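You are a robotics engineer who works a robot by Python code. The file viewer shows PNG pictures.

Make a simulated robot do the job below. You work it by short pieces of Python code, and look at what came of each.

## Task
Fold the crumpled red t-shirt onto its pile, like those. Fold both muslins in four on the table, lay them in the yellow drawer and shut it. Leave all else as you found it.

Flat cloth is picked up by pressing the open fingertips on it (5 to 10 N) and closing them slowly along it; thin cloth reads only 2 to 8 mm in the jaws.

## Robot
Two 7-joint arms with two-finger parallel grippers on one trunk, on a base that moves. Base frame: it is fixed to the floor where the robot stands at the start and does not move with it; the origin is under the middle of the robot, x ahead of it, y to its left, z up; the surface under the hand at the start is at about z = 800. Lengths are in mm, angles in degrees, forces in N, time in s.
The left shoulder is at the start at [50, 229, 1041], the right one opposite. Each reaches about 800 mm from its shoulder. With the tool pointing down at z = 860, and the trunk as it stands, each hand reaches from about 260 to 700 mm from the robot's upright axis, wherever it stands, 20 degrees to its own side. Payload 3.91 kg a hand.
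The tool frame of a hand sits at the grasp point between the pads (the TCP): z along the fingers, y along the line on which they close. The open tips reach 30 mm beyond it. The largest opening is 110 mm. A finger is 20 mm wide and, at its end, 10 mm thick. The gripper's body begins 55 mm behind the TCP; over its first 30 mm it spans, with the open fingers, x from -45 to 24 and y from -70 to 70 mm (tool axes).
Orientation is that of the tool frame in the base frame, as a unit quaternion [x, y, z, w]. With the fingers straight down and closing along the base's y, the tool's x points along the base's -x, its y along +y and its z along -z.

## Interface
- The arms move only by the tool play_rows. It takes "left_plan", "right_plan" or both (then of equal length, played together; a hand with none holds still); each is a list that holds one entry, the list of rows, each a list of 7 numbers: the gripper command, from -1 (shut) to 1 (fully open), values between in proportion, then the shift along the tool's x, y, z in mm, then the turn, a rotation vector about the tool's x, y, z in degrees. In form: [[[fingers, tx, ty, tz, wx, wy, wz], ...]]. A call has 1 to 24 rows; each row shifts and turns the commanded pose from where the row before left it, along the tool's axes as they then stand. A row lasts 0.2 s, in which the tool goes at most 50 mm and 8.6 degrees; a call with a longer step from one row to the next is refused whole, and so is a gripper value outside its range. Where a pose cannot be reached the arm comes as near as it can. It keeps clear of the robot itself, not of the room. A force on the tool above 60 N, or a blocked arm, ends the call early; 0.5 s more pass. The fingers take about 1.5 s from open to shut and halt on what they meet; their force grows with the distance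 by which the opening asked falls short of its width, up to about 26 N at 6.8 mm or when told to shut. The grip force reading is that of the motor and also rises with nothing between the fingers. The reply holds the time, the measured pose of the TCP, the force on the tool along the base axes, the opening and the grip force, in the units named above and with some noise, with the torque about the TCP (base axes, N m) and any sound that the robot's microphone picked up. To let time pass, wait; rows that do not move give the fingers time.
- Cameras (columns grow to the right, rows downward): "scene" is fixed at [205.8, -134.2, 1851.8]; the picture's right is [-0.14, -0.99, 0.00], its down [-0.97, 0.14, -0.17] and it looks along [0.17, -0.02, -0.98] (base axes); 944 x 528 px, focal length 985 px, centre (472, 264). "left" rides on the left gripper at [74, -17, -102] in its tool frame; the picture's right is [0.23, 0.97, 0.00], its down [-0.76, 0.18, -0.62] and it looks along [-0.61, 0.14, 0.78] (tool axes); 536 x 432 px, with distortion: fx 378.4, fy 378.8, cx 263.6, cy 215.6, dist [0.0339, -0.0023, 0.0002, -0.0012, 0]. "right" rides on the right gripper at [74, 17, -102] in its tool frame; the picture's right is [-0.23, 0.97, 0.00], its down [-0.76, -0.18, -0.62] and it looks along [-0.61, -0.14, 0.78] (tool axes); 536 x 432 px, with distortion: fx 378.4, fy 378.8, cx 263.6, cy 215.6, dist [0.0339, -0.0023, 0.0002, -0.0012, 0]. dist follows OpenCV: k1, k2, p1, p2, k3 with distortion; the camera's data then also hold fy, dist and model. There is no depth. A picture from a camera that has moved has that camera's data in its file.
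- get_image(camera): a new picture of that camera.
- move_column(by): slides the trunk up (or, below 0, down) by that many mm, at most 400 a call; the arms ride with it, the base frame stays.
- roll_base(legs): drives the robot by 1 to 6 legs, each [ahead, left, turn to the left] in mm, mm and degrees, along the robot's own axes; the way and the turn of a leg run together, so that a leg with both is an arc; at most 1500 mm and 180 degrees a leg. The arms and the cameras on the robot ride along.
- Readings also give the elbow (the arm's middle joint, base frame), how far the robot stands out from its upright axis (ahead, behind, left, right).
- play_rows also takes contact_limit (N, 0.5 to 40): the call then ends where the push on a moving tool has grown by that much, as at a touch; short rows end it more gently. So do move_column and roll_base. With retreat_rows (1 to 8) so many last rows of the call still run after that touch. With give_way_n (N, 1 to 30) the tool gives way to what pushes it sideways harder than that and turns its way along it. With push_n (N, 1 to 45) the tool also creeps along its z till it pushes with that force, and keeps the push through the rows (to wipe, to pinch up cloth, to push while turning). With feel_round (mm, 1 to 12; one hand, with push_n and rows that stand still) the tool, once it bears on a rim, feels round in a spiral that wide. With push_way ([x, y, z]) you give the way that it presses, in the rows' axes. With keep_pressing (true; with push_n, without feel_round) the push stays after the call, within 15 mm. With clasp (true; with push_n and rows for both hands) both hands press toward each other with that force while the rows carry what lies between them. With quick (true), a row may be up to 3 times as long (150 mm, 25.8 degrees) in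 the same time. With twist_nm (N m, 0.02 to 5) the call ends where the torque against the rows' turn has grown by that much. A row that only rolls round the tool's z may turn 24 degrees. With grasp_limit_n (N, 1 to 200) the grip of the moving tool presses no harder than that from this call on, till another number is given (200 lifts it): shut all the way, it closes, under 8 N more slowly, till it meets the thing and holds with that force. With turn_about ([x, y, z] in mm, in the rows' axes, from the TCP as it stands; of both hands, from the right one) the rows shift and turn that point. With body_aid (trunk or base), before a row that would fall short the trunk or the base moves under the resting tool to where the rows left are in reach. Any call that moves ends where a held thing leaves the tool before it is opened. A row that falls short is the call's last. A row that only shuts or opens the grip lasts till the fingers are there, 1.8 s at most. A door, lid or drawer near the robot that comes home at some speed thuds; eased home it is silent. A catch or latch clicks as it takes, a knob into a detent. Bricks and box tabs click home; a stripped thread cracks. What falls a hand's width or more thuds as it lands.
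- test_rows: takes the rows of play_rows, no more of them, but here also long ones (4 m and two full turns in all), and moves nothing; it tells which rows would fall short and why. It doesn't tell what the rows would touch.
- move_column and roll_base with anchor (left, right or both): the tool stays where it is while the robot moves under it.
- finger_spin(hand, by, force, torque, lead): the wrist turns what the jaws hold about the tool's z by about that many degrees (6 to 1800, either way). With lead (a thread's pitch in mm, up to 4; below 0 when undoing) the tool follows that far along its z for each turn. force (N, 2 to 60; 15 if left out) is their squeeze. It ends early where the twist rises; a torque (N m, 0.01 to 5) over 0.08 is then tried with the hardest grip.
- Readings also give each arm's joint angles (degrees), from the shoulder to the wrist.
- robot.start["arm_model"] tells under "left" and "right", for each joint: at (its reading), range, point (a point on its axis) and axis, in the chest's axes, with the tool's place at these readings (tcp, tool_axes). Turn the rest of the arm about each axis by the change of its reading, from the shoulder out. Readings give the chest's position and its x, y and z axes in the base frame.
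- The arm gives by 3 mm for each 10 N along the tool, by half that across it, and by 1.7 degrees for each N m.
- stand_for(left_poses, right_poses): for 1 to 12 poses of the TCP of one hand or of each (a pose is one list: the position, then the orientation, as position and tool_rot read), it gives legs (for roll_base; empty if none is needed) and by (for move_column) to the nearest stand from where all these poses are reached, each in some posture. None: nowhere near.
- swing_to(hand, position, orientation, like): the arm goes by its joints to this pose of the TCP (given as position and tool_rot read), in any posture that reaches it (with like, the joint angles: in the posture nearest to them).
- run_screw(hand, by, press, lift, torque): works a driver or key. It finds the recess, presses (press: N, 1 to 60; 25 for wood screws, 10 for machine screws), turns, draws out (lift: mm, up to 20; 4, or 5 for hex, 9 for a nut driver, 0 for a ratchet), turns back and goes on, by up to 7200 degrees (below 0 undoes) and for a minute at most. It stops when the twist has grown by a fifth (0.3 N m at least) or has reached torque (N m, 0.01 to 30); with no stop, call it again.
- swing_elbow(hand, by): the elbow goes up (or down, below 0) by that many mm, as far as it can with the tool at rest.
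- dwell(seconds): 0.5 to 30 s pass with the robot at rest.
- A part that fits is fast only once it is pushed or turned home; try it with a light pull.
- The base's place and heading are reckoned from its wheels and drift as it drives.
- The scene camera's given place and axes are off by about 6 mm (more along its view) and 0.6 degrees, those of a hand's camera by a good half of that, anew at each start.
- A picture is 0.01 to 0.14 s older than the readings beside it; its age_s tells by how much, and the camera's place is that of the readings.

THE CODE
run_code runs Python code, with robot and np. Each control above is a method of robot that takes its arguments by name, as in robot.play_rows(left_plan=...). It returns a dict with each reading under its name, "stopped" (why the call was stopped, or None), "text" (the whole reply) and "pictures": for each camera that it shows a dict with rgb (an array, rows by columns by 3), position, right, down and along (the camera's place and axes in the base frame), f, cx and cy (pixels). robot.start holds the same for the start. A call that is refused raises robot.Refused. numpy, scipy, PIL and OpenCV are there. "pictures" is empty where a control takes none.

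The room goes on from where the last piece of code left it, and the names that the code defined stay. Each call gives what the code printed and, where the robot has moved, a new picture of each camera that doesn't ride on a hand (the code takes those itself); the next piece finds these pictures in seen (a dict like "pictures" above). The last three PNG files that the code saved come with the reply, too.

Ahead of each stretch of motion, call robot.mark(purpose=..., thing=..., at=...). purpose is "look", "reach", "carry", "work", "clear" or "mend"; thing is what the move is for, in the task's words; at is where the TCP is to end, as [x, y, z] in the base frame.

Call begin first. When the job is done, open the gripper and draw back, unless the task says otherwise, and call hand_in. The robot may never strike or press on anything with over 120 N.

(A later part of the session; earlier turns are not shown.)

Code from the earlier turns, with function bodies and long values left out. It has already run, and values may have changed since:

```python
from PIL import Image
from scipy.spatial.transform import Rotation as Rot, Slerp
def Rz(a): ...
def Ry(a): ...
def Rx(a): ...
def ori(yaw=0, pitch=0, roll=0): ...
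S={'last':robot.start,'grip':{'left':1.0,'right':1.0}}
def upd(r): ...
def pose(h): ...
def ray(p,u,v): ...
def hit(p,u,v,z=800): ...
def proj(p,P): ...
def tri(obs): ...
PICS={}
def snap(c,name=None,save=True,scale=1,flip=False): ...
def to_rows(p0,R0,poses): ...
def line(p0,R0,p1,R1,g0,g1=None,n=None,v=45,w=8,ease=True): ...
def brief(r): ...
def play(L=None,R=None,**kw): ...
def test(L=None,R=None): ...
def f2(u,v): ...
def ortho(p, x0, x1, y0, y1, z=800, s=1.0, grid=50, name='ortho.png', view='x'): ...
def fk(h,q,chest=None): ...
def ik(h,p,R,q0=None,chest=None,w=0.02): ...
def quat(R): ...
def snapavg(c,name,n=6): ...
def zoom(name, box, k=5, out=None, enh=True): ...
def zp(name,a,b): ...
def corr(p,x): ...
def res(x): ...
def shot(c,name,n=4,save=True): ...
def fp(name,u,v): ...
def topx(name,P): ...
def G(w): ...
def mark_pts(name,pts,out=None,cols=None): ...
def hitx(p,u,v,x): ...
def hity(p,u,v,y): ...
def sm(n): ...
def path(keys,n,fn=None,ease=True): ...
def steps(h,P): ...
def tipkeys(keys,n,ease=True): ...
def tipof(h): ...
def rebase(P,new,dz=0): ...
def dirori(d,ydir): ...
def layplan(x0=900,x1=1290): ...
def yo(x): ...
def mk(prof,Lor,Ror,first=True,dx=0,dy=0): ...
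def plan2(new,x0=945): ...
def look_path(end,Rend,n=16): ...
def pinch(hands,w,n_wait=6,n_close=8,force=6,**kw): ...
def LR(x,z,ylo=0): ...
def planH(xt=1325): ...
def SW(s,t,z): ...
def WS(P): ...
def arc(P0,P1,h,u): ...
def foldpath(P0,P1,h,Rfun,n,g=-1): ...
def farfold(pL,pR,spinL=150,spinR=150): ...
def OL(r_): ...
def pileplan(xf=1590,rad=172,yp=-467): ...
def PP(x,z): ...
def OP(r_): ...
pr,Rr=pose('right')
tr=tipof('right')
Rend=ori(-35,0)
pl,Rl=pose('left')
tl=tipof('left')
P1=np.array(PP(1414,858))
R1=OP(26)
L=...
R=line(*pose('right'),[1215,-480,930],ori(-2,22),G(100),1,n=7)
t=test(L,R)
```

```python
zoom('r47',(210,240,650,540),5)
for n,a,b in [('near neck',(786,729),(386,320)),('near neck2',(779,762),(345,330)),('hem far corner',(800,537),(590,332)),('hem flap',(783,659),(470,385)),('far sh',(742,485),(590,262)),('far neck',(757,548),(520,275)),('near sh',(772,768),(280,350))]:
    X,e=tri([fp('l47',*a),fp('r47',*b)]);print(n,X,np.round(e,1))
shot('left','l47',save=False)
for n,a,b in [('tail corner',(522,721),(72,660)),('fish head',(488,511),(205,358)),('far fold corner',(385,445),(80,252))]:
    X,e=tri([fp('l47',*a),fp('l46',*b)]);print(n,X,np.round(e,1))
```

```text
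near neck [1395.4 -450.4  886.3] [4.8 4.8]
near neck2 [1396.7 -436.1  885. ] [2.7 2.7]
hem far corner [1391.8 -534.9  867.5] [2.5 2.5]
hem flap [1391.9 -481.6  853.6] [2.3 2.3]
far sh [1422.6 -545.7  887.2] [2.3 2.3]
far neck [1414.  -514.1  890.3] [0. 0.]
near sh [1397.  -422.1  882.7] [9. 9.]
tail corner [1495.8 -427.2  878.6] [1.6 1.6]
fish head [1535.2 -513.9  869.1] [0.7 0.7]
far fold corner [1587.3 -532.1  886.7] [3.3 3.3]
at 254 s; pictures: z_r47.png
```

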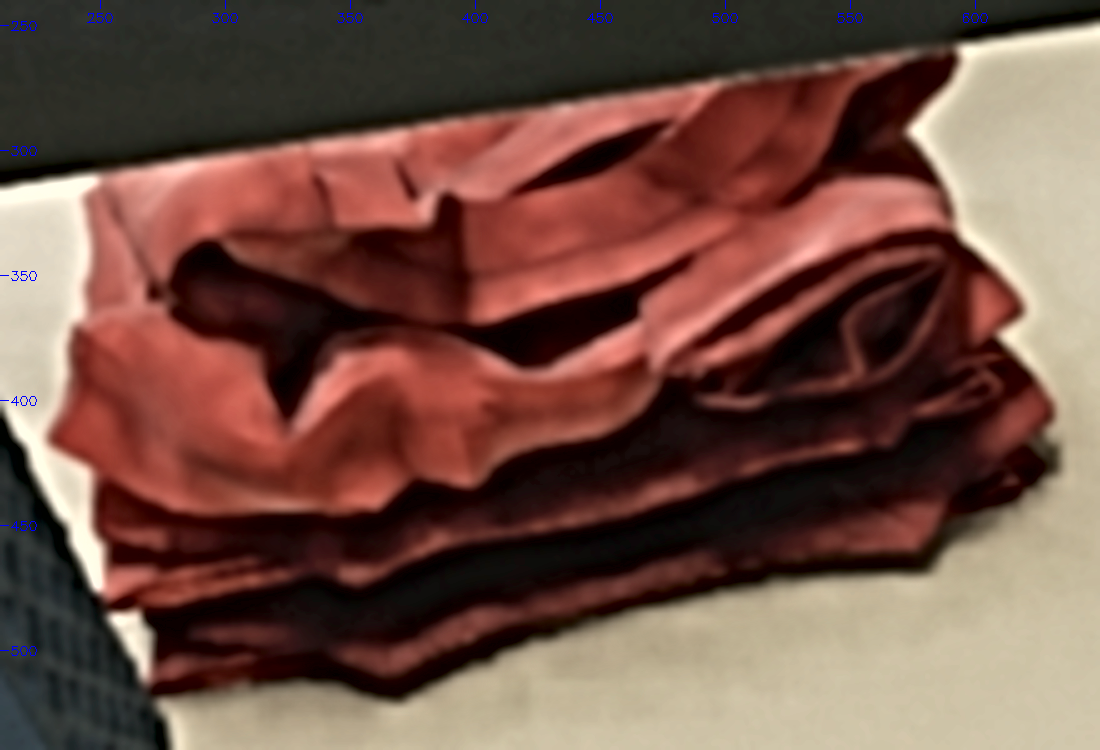

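```python
RLp=ori(5.5,-82);RRp=ori(185.5,-82)
print(RLp[:,2].round(2).tolist(),RLp[:,0].round(2).tolist(),RRp[:,2].round(2).tolist())
tL=np.array(PP(1536,905))+[0,-1,0];tR=np.array(PP(1466,905))+[0,-3,0]
for h,P,R_ in(('left',tL,RLp),('right',tR,RRp)):
    for j7 in(-150,120): print(h,ik(h,P-30*R_[:,2]-[0,0,45],R_,[55,60,-85,100,130,-40,j7]))
L=line(*pose('left'),tL-30*RLp[:,2],RLp,1)
Rm=ori(-90,0,50)
R=tipkeys([(0,tipof('right'),pose('right')[1],1),(0.5,[1330,-475,945],Rm,1),(1,tR,RRp,1)],26)
L=tipkeys([(0,tipof('left'),pose('left')[1],1),(0.6,[1560,-455,965],ori(-35,-45,-25),1),(1,tL,RLp,1)],26)
dn=lambda P:[(P[-1][0]-[0,0,45],P[-1][1],1)]
print(steps('left',L),steps('right',R),test(L+dn(L),R+dn(R)))
```

```text
[-0.99, -0.09, -0.14] [-0.14, -0.01, 0.99] [0.99, 0.09, -0.14]
left (array([  76.5,   55.7, -132.6,   92.7,   24.3,   54.5, -152. ]), np.float64(0.026336925334489357))
left (array([ 25.9,  59.4, -61.9,  92.7, 157.6, -54.1,  62.2]), np.float64(0.01870012769385981))
right (array([  74.8,   26. , -128.3,   89.7,   43.6,   38.6, -160.1]), np.float64(0.031504475710970786))
right (array([ 34.2,  31.6, -68.9,  89.7, 136.1, -38.7,  81. ]), np.float64(0.015571335774516115))
(np.float64(13.2), np.float64(5.3)) (np.float64(13.7), np.float64(7.6)) every row is in reach
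at 254 s; pictures: scene
```

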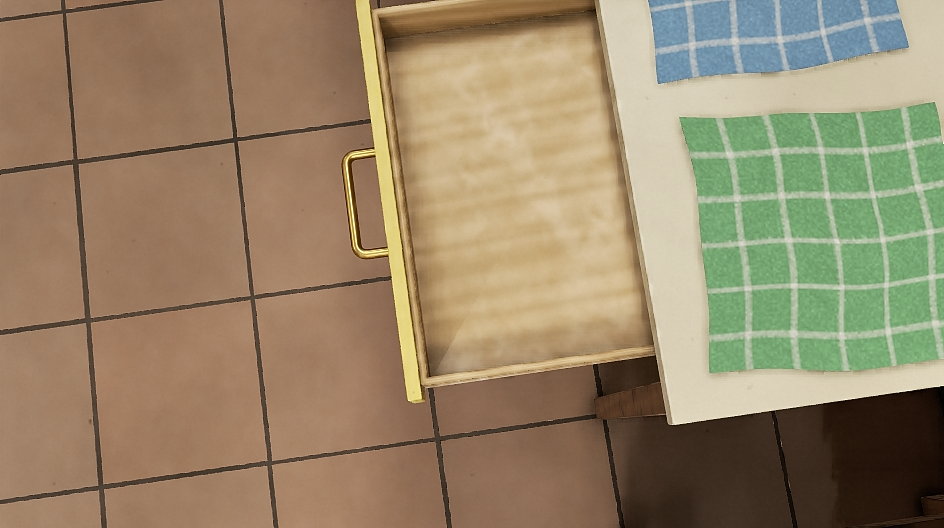

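```python
def hull(w):
    pts=[[x,s*(w/2+t),z] for x in(-10,10) for s in(-1,1) for t in(0,12) for z in(30,0,-30,-55)]
    pts+=[[x,y,z] for x in(-45,-10,24) for y in(-70,-35,0,35,70) for z in(-55,-85)]
    pts+=[[x,y,z] for x in(55,100) for y in(-40,40) for z in(-90,-125)]
    pts+=[[55*np.cos(a),55*np.sin(a),z] for a in np.arange(0,6.28,0.785) for z in(-120,-190,-230)]
    return np.array(pts,float)
def clearance(P,box,top):
    out=[]
    for p,R,g in P:
        X=p+hull((g+1)*55)@R.T
        m=(X[:,0]>box[0])&(X[:,0]<box[1])&(X[:,1]>box[2])&(X[:,1]<box[3])
        out.append((round(X[m,2].min()-top) if m.any() else None,round(X[:,2].min()-800)))
    return out
tL=np.array(PP(1538,915))+[0,-1,0];tR=np.array(PP(1460,915))+[0,-3,0]
R=tipkeys([(0,tipof('right'),pose('right')[1],1),(0.45,[1330,-478,975],Rm,1),(0.8,[1430,-478,955],Slerp([0,1],Rot.from_matrix([Rm,RRp]))(0.7).as_matrix(),1),(1,tR,RRp,1)],26)
L=tipkeys([(0,tipof('left'),pose('left')[1],1),(0.6,[1555,-455,985],ori(-35,-45,-25),1),(1,tL,RLp,1)],26)
box=(1385,1615,-565,-365)
print(clearance(L,box,889));print(clearance(R,box,889))
print(clearance([(L[-1][0]-[0,0,55],RLp,1)],box,0),clearance([(R[-1][0]-[0,0,55],RRp,1)],box,0))
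t=test(L,R);print(t,steps('left',L),steps('right',R))
```

```text
[(166, 255), (161, 250), (153, 242), (146, 235), (139, 228), (132, 221), (124, 213), (117, 206), (110, 199), (103, 192), (97, 186), (90, 179), (84, 173), (77, 166), (71, 160), (66, 155), (60, 149), (55, 144), (50, 139), (44, 133), (39, 126), (33, 115), (28, 105), (22, 94), (18, 86), (16, 81)]
[(None, 100), (None, 104), (None, 109), (None, 113), (None, 116), (None, 119), (None, 121), (None, 122), (None, 123), (None, 124), (None, 124), (None, 123), (139, 121), (124, 119), (120, 118), (114, 117), (108, 116), (49, 117), (29, 118), (30, 115), (31, 111), (29, 105), (26, 98), (22, 91), (18, 85), (16, 81)]
[(850, 26)] [(850, 26)]
every row is in reach (np.float64(11.4), np.float64(5.3)) (np.float64(12.9), np.float64(8.4))
at 254 s; pictures: scene
```

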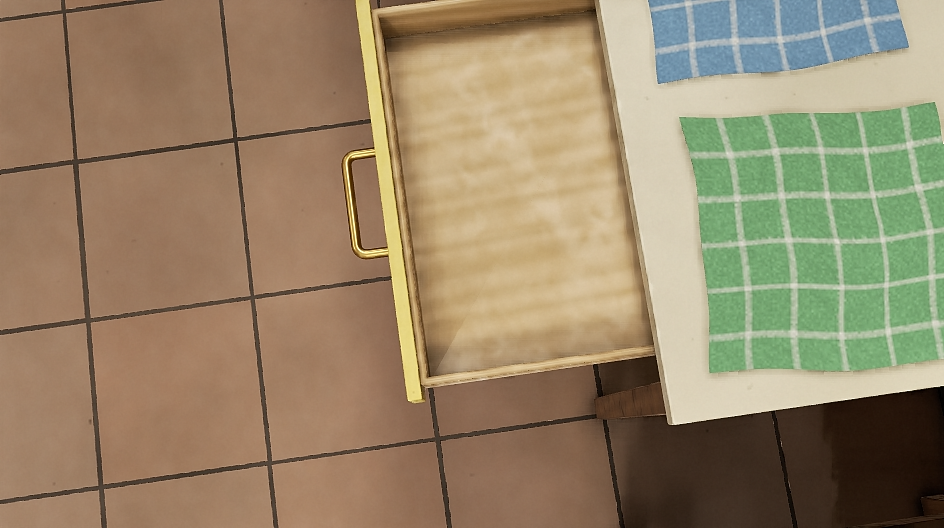

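```python
robot.mark(purpose='reach',thing='red t-shirt on its pile',at=R[-1][0].tolist())
r=play(L=L,R=R);brief(r);shot('left','l48',n=2);shot('right','r48',n=2,save=False)
robot.mark(purpose='work',thing='red t-shirt: pat it flat',at=(R[-1][0]-[0,0,60]).tolist())
Ld=line(*pose('left'),L[-1][0]-[0,0,62],RLp,1,n=12,ease=False);Rd=line(*pose('right'),R[-1][0]-[0,0,62],RRp,1,n=12,ease=False)
r=play(L=Ld,R=Rd,contact_limit=6);brief(r);print(tipof('left'),tipof('right'))
shot('left','l49',n=2);shot('right','r49',n=2)
```

```text
t=260.1 stopped=None
 left: p=[1567.3, -462.0, 918.9] q=[-0.034, 0.752, -0.032, -0.657] F=[-0.2, 0.0, 0.0] w=110.0 gf=0.1 J=[36.4, 66.5, -70.2, 101.2, 164.1, -50.6, 63.8]
 right: p=[1431.0, -475.6, 919.8] q=[0.752, 0.037, 0.657, -0.033] F=[0.2, -0.2, 0.2] w=109.2 gf=0.1 J=[43.6, 37.3, -75.5, 99.0, 141.9, -32.8, 85.0]
 base=[1382.3, -96.5, -87.7] chest=[1381.0, -95.7, 1188.3]
t=263.1 stopped=None
 left: p=[1566.5, -461.2, 858.4] q=[-0.034, 0.753, -0.031, -0.656] F=[-0.5, 0.2, 2.4] w=109.8 gf=0.0 J=[17.0, 55.5, -48.8, 91.5, 148.4, -57.5, 67.9]
 right: p=[1430.5, -475.6, 857.7] q=[0.754, 0.034, 0.655, -0.03] F=[0.7, -0.2, 2.1] w=109.2 gf=0.0 J=[34.8, 32.5, -70.5, 89.3, 138.9, -38.3, 78.5]
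 base=[1382.4, -96.5, -87.7] chest=[1381.0, -95.5, 1187.4]
[1536.9 -463.9  854.3] [1460.1 -472.9  853.5]
at 264 s; pictures: scene, l48.png, l49.png, r49.png
```

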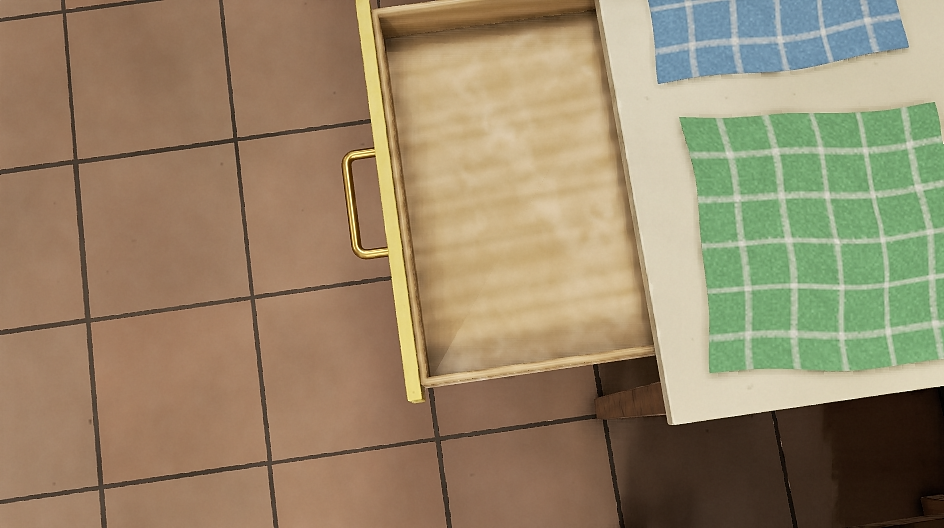

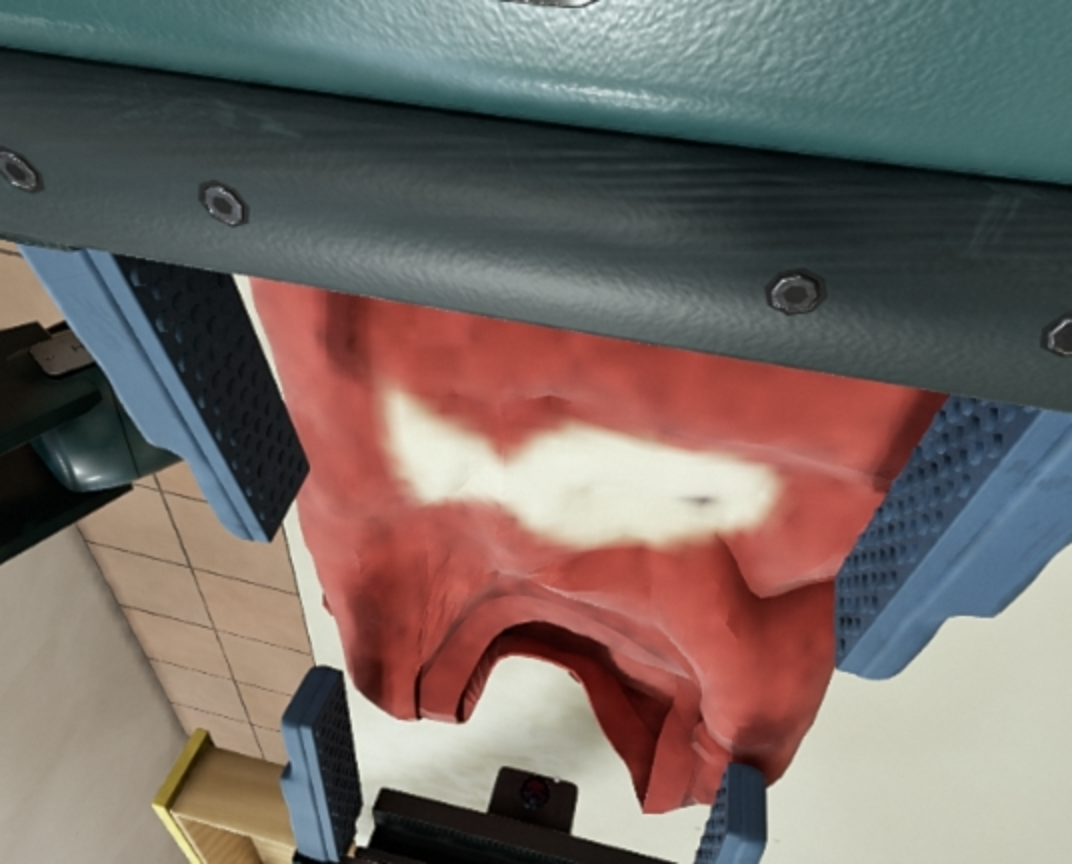

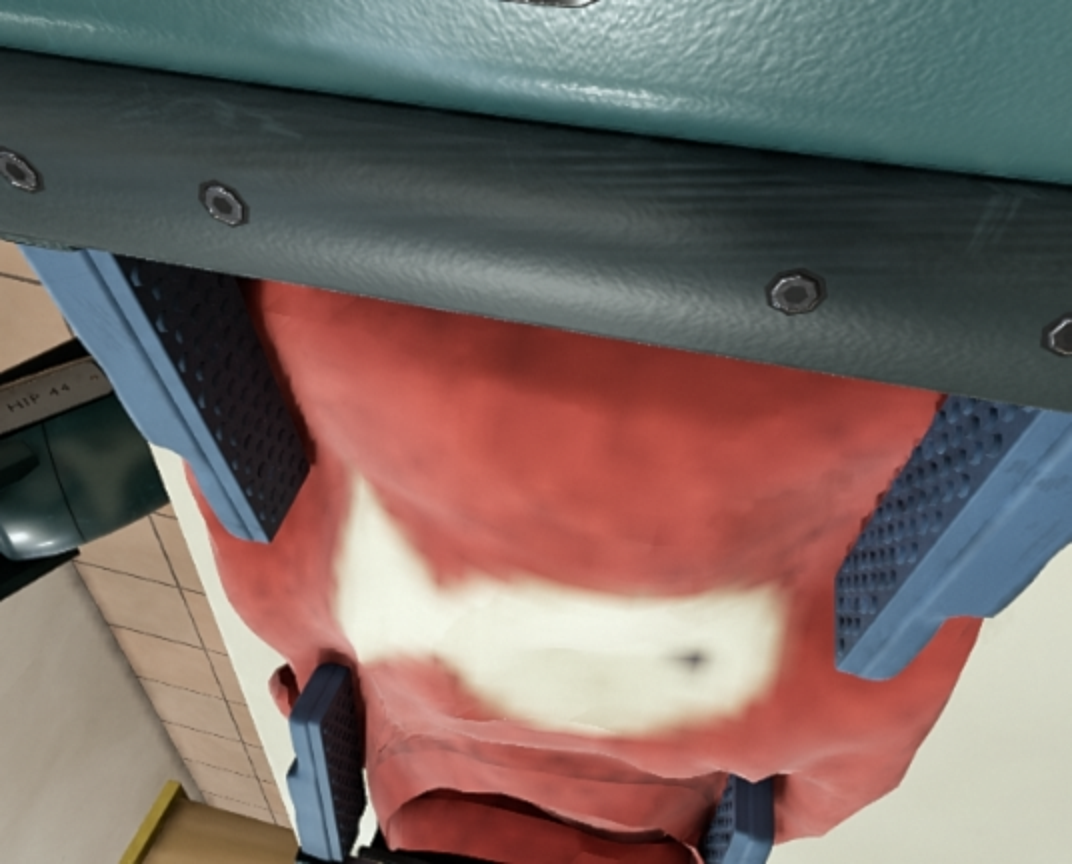

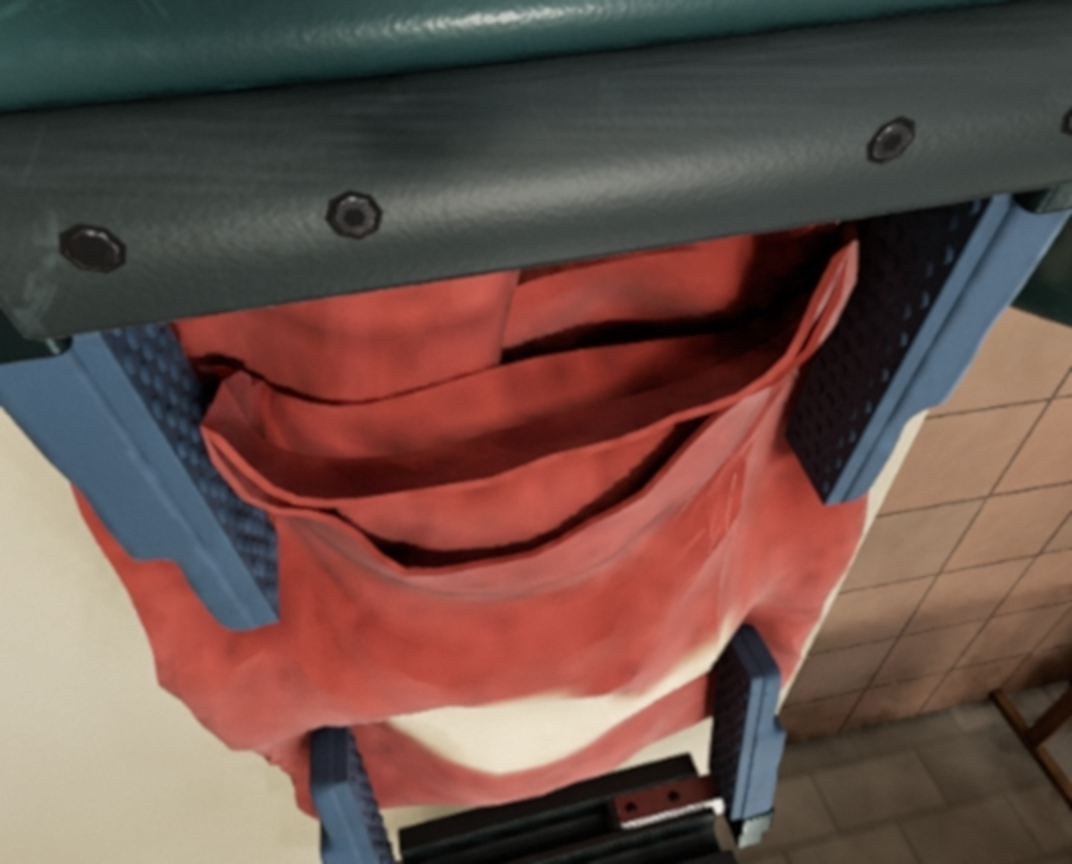

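```python
for h in ('left','right'):
    print(h, pose(h)[0].round(1), tipof(h).round(1))
```

```text
left [1566.5 -461.2  858.4] [1536.9 -463.9  854.3]
right [1430.5 -475.6  857.7] [1460.1 -472.9  853.5]
at 264 s; pictures: none, as the robot has not moved
```

```python
print(S['last']['text'])
print(robot.start['text'][:2500])
Image.fromarray(robot.start['pictures']['scene']['rgb']).resize((1416,792),Image.BICUBIC).save('start.png')
p=shot('scene','sc_now')
print(list(PICS.keys()))
```

```text
t: 263.1
left_position: [1566.5, -461.2, 858.4]
left_tool_rot: [-0.034, 0.753, -0.031, -0.656]
left_wrist_force: [-0.5, 0.2, 2.4]
left_moment: [-0.04, 0.07, 0.07]
left_width: 109.8
left_finger_force: 0.0
left_joint angles: [17.0, 55.5, -48.8, 91.5, 148.4, -57.5, 67.9]
left_elbow: [1861.9, -192.9, 1010.9]
right_position: [1430.5, -475.6, 857.7]
right_tool_rot: [0.754, 0.034, 0.655, -0.03]
right_wrist_force: [0.7, -0.2, 2.1]
right_moment: [0.01, -0.02, 0.02]
right_width: 109.2
right_finger_force: 0.0
right_joint angles: [34.8, 32.5, -70.5, 89.3, 138.9, -38.3, 78.5]
right_elbow: [1010.1, -322.1, 967.9]
left joints allow a turn about the tool's z of: [260.0, -110.0]
right joints allow a turn about the tool's z of: [110.0, -260.0]
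trunk travel left (down, up): [-408.0, 95.0]
robot x, y, heading: [1382.4, -96.5, -87.7]
stands out: [450.0, 300.0, 550.0, 450.0]
chest position: [1381.0, -95.5, 1187.4]
chest axes: [[0.0416, -0.9991, 0.0002], [0.9991, 0.0416, 0.0001], [-0.0001, 0.0002, 1.0]]
t: 0.0
left_position: [475.7, -9.2, 949.1]
left_tool_rot: [0.003, 1.0, 0.001, -0.001]
left_wrist_force: [0.0, 0.0, 0.0]
left_moment: [0.0, 0.0, 0.0]
left_width: 110.0
left_finger_force: 0.1
left_joint angles: [100.5, 9.8, -86.6, 78.5, 99.2, -97.2, 69.2]
left_elbow: [353.0, 262.0, 1099.0]
right_position: [313.1, -355.8, 946.5]
right_tool_rot: [0.003, 1.0, 0.001, 0.003]
right_wrist_force: [0.0, 0.0, 0.0]
right_moment: [0.0, 0.0, 0.0]
right_width: 110.0
right_finger_force: 0.1
right_joint angles: [4.8, 108.1, 6.4, 127.5, 111.0, -87.4, 37.6]
right_elbow: [61.9, -523.0, 1141.2]
trunk travel left (down, up): [-261.0, 242.0]
robot x, y, heading: [-0.1, 1.0, 0.1]
stands out: [520.0, 300.0, 320.0, 600.0]
chest position: [0.1, -0.0, 1041.1]
chest axes: [[1.0, 0.0, 0.0], [0.0, 1.0, 0.0], [0.0, 0.0, 1.0]]
['scene0', 'left0', 'right0', 'look1', 's1', 'l1', 'r1', 'l2', 'r2', 'r3', 'r4', 'r3b', 'r5', 'l6', 'r6', 'l7', 'l8', 'r8', 'l9', 'l10', 'r11', 'l11', 'r12', 'r13', 'l13', 'r14', 'r15', 'l15', 'r15b', 'r16', 'l16', 'r16b', 'r17', 'r18', 'r19', 'r20', 'l20', 'r21', 'l21', 'r22', 'l22', 'r23', 'l23', 'l24', 'l25', 'r25', 'l26', 'r26', 'l27', 'r27', 'l28', 'r28', 'l29', 'l30', 'l31', 'l32', 'l33', 'r33', 'l34', 'r34', 'l35', 'r35', 'l36', 'r36', 'l37', 'r37', 'l38', 'r38', 'l39', 'r39', 'l40', 'r40', 'l41', 'r41', 'l42', 'r42', 'l43', 'r43', 'l44', 'r44', 'l45', 'r45', 'l46', 'r46', 'l47', 'r47', 'l48', 'r48', 'l49', 'r49', 'sc_now']
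at 264 s; pictures: start.png, sc_now.png
```

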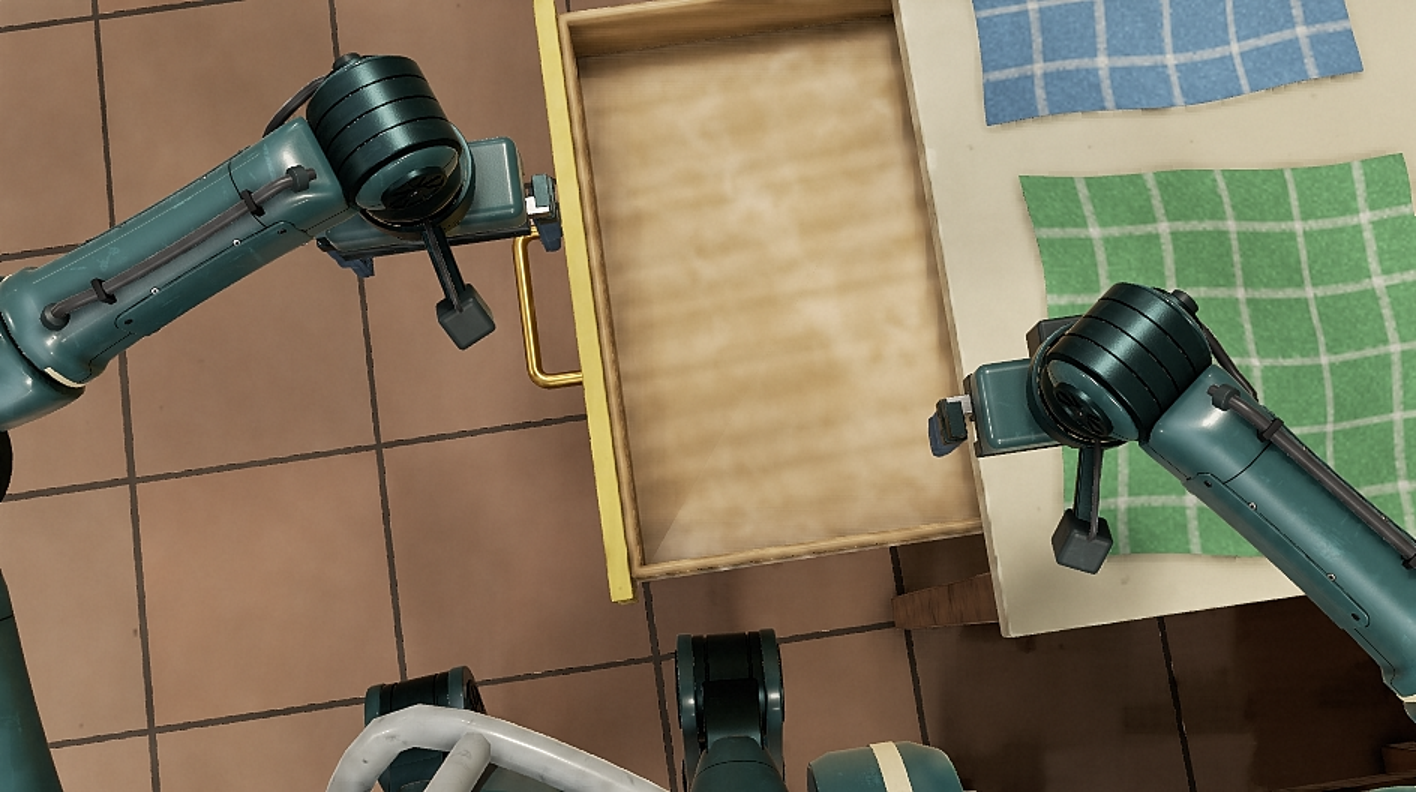

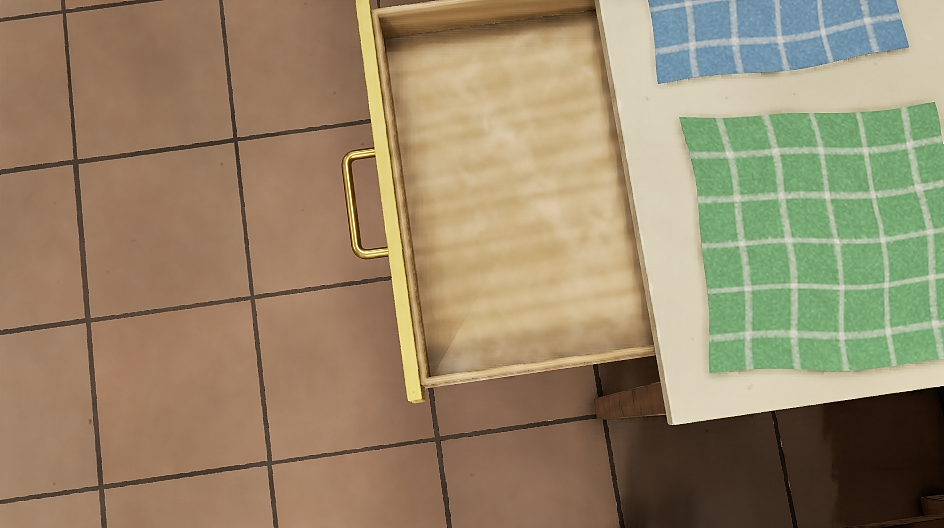

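```python
tl,tr=tipof('left'),tipof('right');RL0,RR0=pose('left')[1],pose('right')[1]
g=G(46)
Lk=[(0,tl,RL0,1),(.2,tl+[6,0,80],RL0,1),(.5,[1570,-510,985],ori(-15,-50),.6),(1,[1594,-630,1000],ori(-43),g)]
Rk=[(0,tr,RR0,1),(.2,tr+[-6,0,80],RR0,1),(.6,[1410,-470,990],ori(-90,0,50),.6),(1,[1380,-440,1020],ori(-43),g)]
n=24
L=tipkeys(Lk,n);R=tipkeys(Rk,n)
print(steps('left',L),steps('right',R))
print(test(L,R))
```

```text
(np.float64(19.8), np.float64(5.6)) (np.float64(20.1), np.float64(10.3))
every row is in reach
at 264 s; pictures: scene
```

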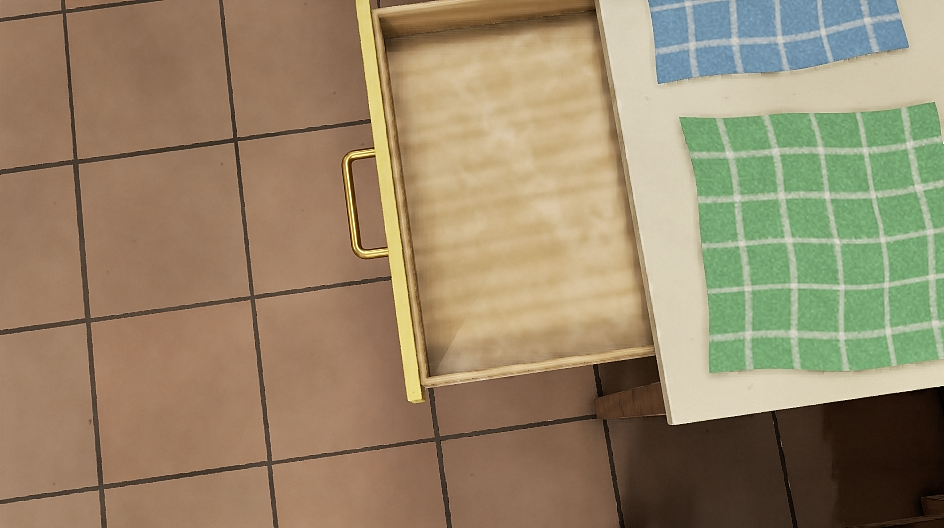

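```python
Rm=Slerp([0,1],Rot.from_matrix([RR0,ori(-43)]))(0.35).as_matrix()
Rk=[(0,tr,RR0,1),(.18,tr+[-6,0,80],RR0,1),(.47,[1425,-470,995],Rm,.5),(1,[1380,-440,1020],ori(-43),g)]
n=28
L=tipkeys(Lk,n);R=tipkeys(Rk,n)
print(steps('left',L),steps('right',R))
for P in(L,R):
    print([int(min((p+Rr@np.array(c))[2] for c in[(0,65,30),(0,-65,30),(-45,70,-55),(-45,-70,-55),(24,70,-55),(24,-70,-55),(95,0,-102)])) for p,Rr,_ in P])
t=test(L,R);print(t)
if 'every row' in t and max(steps('right',R)[1],steps('left',L)[1])<8.6:
    robot.mark(purpose='clear',thing='red t-shirt',at=[1380,-440,1050])
    r=play(L,R);brief(r)
    shot('right','r50');shot('left','l50')
```

```text
(np.float64(17.2), np.float64(4.8)) (np.float64(18.6), np.float64(6.7))
[828, 843, 860, 875, 889, 900, 914, 929, 943, 957, 971, 976, 981, 985, 986, 987, 988, 989, 990, 991, 992, 994, 995, 996, 997, 998, 999, 1000]
[828, 844, 863, 879, 894, 904, 914, 924, 934, 944, 954, 963, 968, 969, 971, 973, 976, 979, 982, 986, 990, 995, 999, 1004, 1009, 1014, 1018, 1020]
every row is in reach
t=270.3 stopped=None
 left: p=[1594.4, -629.6, 1028.8] q=[0.363, 0.932, 0.002, 0.002] F=[-0.2, 0.4, -0.2] w=45.8 gf=0.0 J=[81.6, 32.7, -71.3, 79.2, 80.1, -102.8, 89.2]
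 right: p=[1380.0, -441.1, 1049.2] q=[0.366, 0.931, 0.001, -0.001] F=[0.2, -0.2, 0.2] w=46.2 gf=0.0 J=[93.6, 19.7, -84.3, 113.5, 96.1, -95.0, 49.5]
 base=[1382.4, -96.5, -87.7] chest=[1381.3, -95.7, 1190.7]
at 270 s; pictures: scene, r50.png, l50.png
```

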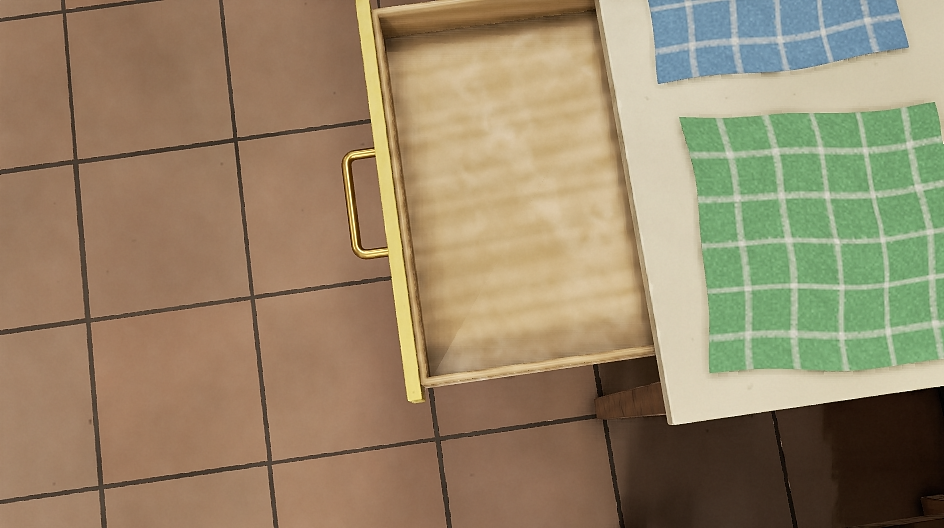

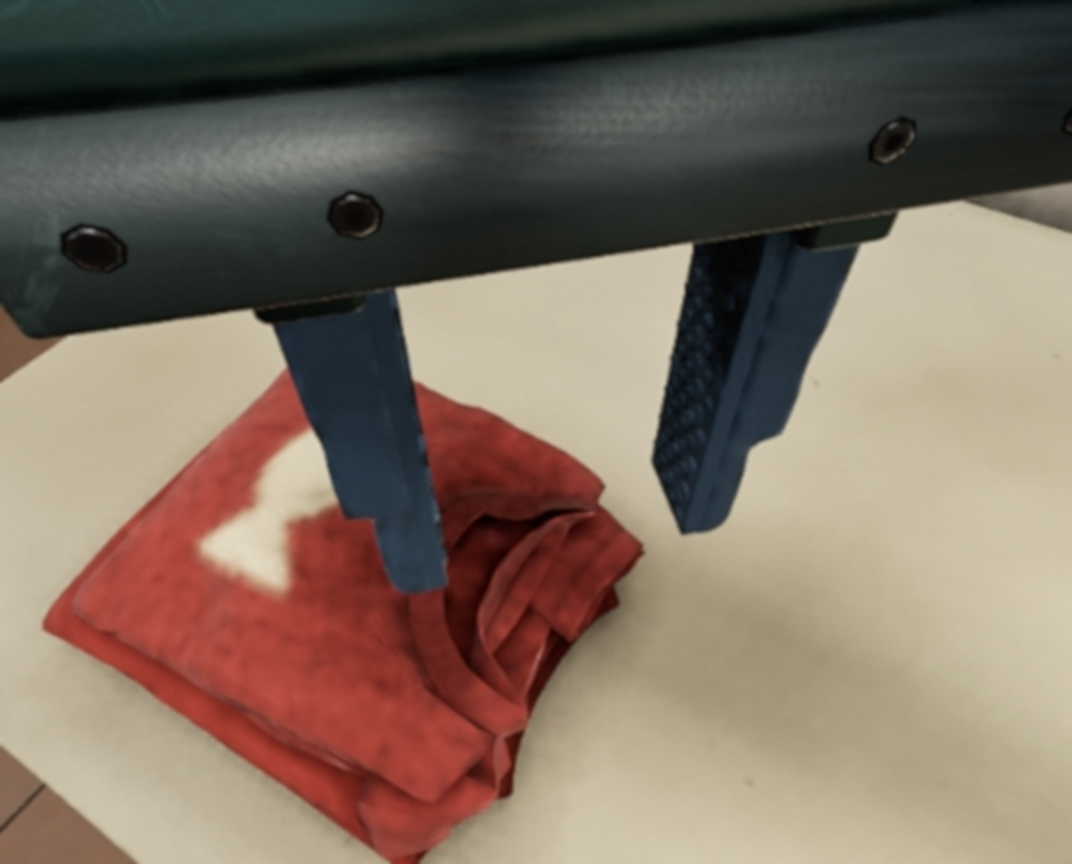

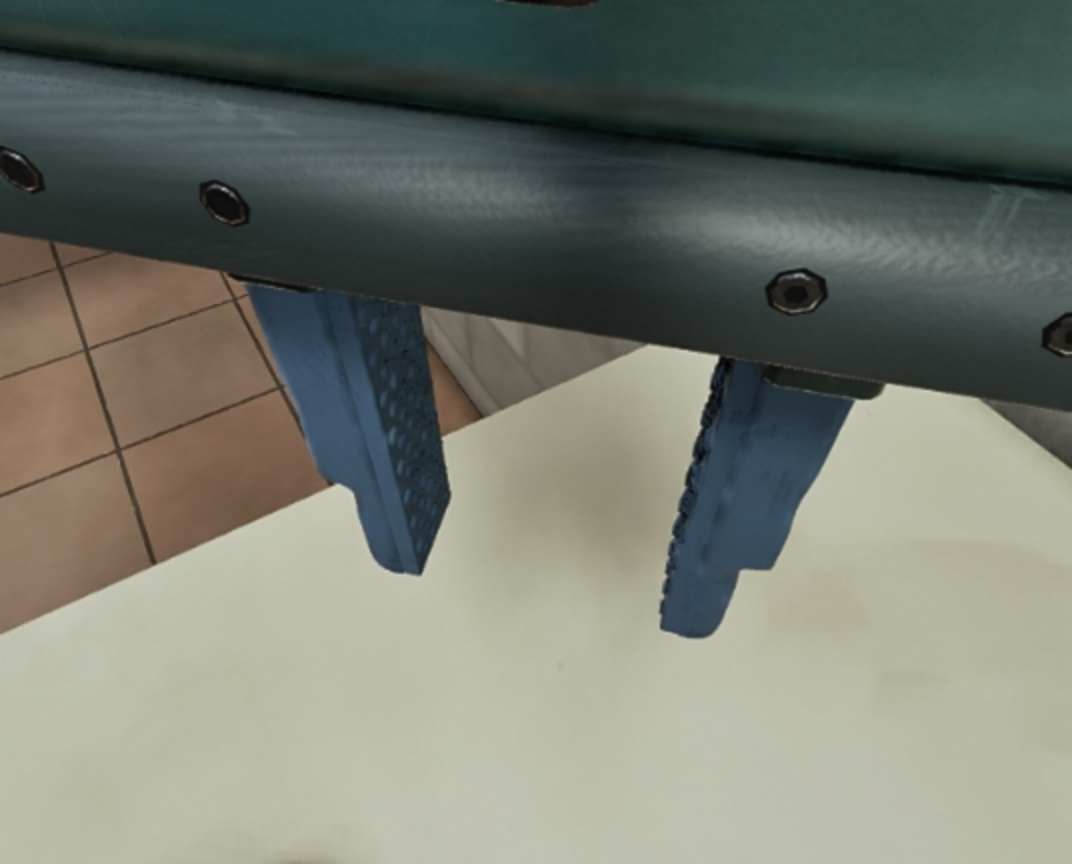

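```python
def legs_to(wps,cur=None):
    cur=np.array(cur if cur is not None else S['last']['robot x, y, heading'],float);out=[]
    for w in wps:
        d=(Rz(-cur[2])@np.array([w[0]-cur[0],w[1]-cur[1],0]))[:2];th=np.radians(w[2]-cur[2])
        if abs(th)>1e-6:
            V=np.array([[np.sin(th),-(1-np.cos(th))],[1-np.cos(th),np.sin(th)]])/th;d=np.linalg.solve(V,d)
        out.append([float(d[0]),float(d[1]),float(w[2]-cur[2])]);cur=np.array(w,float)
    return out
A=(1005,-100,-133)
print(legs_to([(1195,-75,-110),A]))
def tcp(tip,R): return np.array(tip,float)-30*R[:,2]
def P_(tip,R,g=-1): return (tcp(tip,R),R,g)
V=ori(-88)
for dz in (0,-60,-100):
    L=[P_([710,-665,900],V),P_([710,-665,802],V),P_([710,-665,980],V),P_([760,-665,950],ori(-88,0,-35)),P_([900,-660,815],ori(-88,0,-45))]
    R=[P_([700,-415,900],V),P_([700,-415,802],V),P_([700,-415,980],V),P_([750,-415,950],ori(-88,0,-35)),P_([890,-410,815],ori(-88,0,-45))]
    print(dz,test(rebase(L,A,dz),rebase(R,A,dz)))
print(ori(-88,0,-45)[:,2])
```

```text
[[7.635216072056263, -189.67154893574678, -22.299999999999997], [121.40423253314529, -149.94390585732782, -23.0]]
0 right hand would fall short: row 5 (row 5: joint 2, 6 at its end (1 is at the shoulder); short by 69.0 mm and 3.0 degrees; no clear posture reaches the last pose from here; it does with the base 0.0 mm ahead and 100.0 to the left; it does with the tool turned by [22.0, -20.0, 0.0] degrees about the base axes; with body_aid the robot looks for a place from which the rows are in reach)
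-60 right hand would fall short: row 5 (row 5: joint 2, 6 at its end (1 is at the shoulder); short by 74.0 mm and 3.0 degrees; no clear posture reaches the last pose from here; it does with the base 0.0 mm ahead and 100.0 to the left; it does with the tool turned by [3.0, -13.0, 8.0] degrees about the base axes; with body_aid the robot looks for a place from which the rows are in reach)
-100 right hand would fall short: row 5 (row 5: joint 2, 6 at its end (1 is at the shoulder); short by 74.0 mm and 3.0 degrees; no clear posture reaches the last pose from here; it does with the base 0.0 mm ahead and 100.0 to the left; it does with the tool turned by [22.0, -20.0, 0.0] degrees about the base axes; with body_aid the robot looks for a place from which the rows are in reach)
[-0.7 -0.  -0.7]
at 270 s; pictures: scene
```

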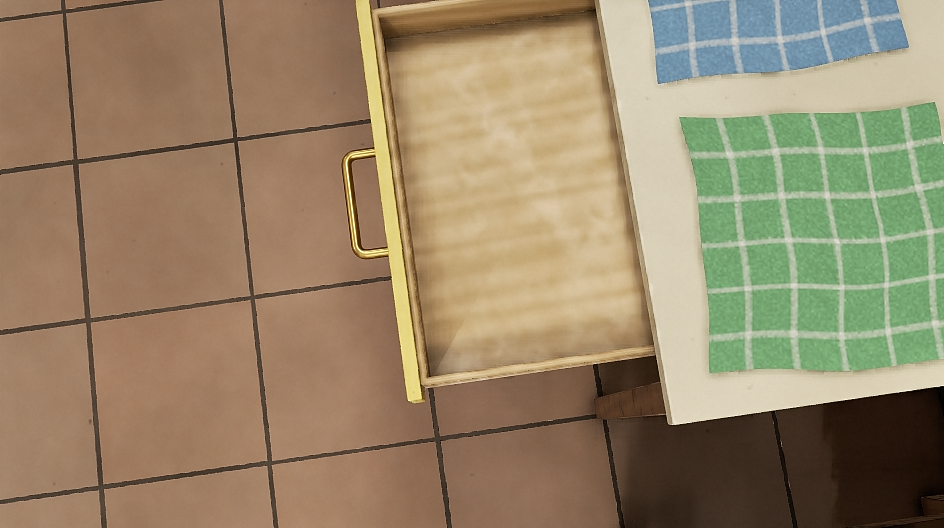

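```python
def variant(A,dz,xc,sgn,pl,pr,rl=45):
    VL,VR=ori(-88,pl),ori(-88,pr)
    T=lambda a: Rz(2)@Ry(-sgn*a)@Rz(-2)   # sgn=+1: tips swing to +x
    x1=xc+sgn*130
    L=[P_([710,-665,900],VL),P_([710,-665,802],VL),P_([710,-665,980],VL),P_([x1,-665,950],T(30)@VL),P_([xc,-660,815],T(rl)@VL),P_([xc-sgn*50,-660,870],T(rl)@VL)]
    R=[P_([700,-415,900],VR),P_([700,-415,802],VR),P_([700,-415,980],VR),P_([x1-10,-415,950],T(30)@VR),P_([xc-10,-410,815],T(rl)@VR),P_([xc-10-sgn*50,-410,870],T(rl)@VR)]
    return test(rebase(L,A,dz),rebase(R,A,dz))[:230]
for dz in(0,-80):
  for xc,sgn,pl,pr in[(800,-1,0,0),(830,-1,0,25),(830,-1,20,25),(850,1,0,0),(780,1,20,20),(820,1,20,0)]:
    print(dz,xc,sgn,pl,pr,variant(A,dz,xc,sgn,pl,pr))
```

```text
0 800 -1 0 0 right hand would fall short: row 6 (row 6: joint 2, 6 at its end (1 is at the shoulder); short by 18.0 mm and 0.0 degrees; no clear posture reaches the last pose from here; it does with the base 0.0 mm ahead and 100.0 to the left;
0 830 -1 0 25 every row is in reach
0 830 -1 20 25 every row is in reach
0 850 1 0 0 left hand would fall short: row 5, 6 (row 5: the arm is stretched; short by 9.0 mm and 1.0 degrees; no clear posture reaches the last pose from here; it does with the base 100.0 mm ahead and 0.0 to the left; it does with the tool 
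0 780 1 20 20 left hand would fall short: row 5, 6 (row 5: the arm is stretched; short by 20.0 mm and 2.0 degrees; no clear posture reaches the last pose from here; it does with the base 100.0 mm ahead and 0.0 to the left; it does with the tool
0 820 1 20 0 left hand would fall short: row 6 (row 6: joint 4 at its end (1 is at the shoulder); short by 25.0 mm and 0.0 degrees; the last pose is in reach with the trunk moved by -50.0 mm; with body_aid the robot looks for a place from whic
-80 800 -1 0 0 right hand would fall short: row 6 (row 6: joint 2, 6 at its end (1 is at the shoulder); short by 24.0 mm and 0.0 degrees; no clear posture reaches the last pose from here; it does with the base 0.0 mm ahead and 100.0 to the left;
-80 830 -1 0 25 right hand would fall short: row 6 (row 6: the arm would meet the robot's body; short by 12.0 mm and 0.0 degrees; the last pose is in reach with the trunk moved by 50.0 mm; with body_aid the robot looks for a place from which the 
-80 830 -1 20 25 right hand would fall short: row 6 (row 6: the arm would meet the robot's body; short by 12.0 mm and 0.0 degrees; the last pose is in reach with the trunk moved by 50.0 mm; with body_aid the robot looks for a place from which the 
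-80 850 1 0 0 left hand would fall short: row 6 (row 6: joint 6 at its end (1 is at the shoulder); short by 32.0 mm and 0.0 degrees; no clear posture reaches the last pose from here; it does with the base 100.0 mm ahead and 0.0 to the left; it 
-80 780 1 20 20 left hand would fall short: row 6 (row 6: the arm is stretched; short by 60.0 mm and 0.0 degrees; no clear posture reaches the last pose from here; it does with the base 100.0 mm ahead and 0.0 to the left; it does with the tool tu
-80 820 1 20 0 every row is in reach
at 270 s; pictures: scene
```

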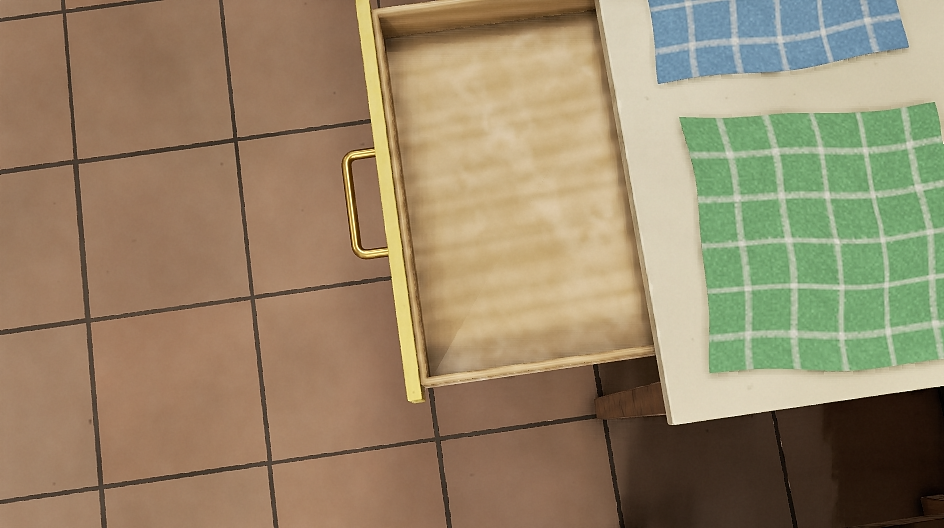

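```python
robot.mark(purpose='reach',thing='blue muslin',at=[775,-626,1029])
r=upd(robot.roll_base(legs=legs_to([(1195,-75,-110),A])));brief(r);print(r['text'][-300:])
shot('right','r51');shot('left','l51');shot('scene','s51',save=False)
```

```text
t=274.3 stopped=None
 left: p=[797.1, -638.9, 1028.9] q=[0.682, 0.731, 0.001, 0.002] F=[0.3, 0.3, 0.1] w=45.8 gf=0.1 J=[81.6, 32.7, -71.2, 79.1, 80.1, -102.8, 89.2]
 right: p=[771.3, -353.8, 1049.5] q=[0.684, 0.73, 0.002, -0.001] F=[0.4, 0.0, 0.4] w=46.2 gf=0.0 J=[93.5, 19.7, -84.2, 113.5, 96.2, -95.1, 49.6]
 base=[1010.1, -104.4, -131.0] chest=[1009.1, -104.0, 1190.3]
]
right_elbow: [543.0, -159.9, 1210.9]
trunk travel left (down, up): [-410.0, 93.0]
robot x, y, heading: [1010.1, -104.4, -131.0]
stands out: [600.0, 300.0, 450.0, 370.0]
chest position: [1009.1, -104.0, 1190.3]
chest axes: [[-0.6559, -0.7549, 0.0004], [0.7549, -0.6559, -0.0005], [0.0006, 0.0, 1.0]]
at 274 s; pictures: scene, r51.png, l51.png
```

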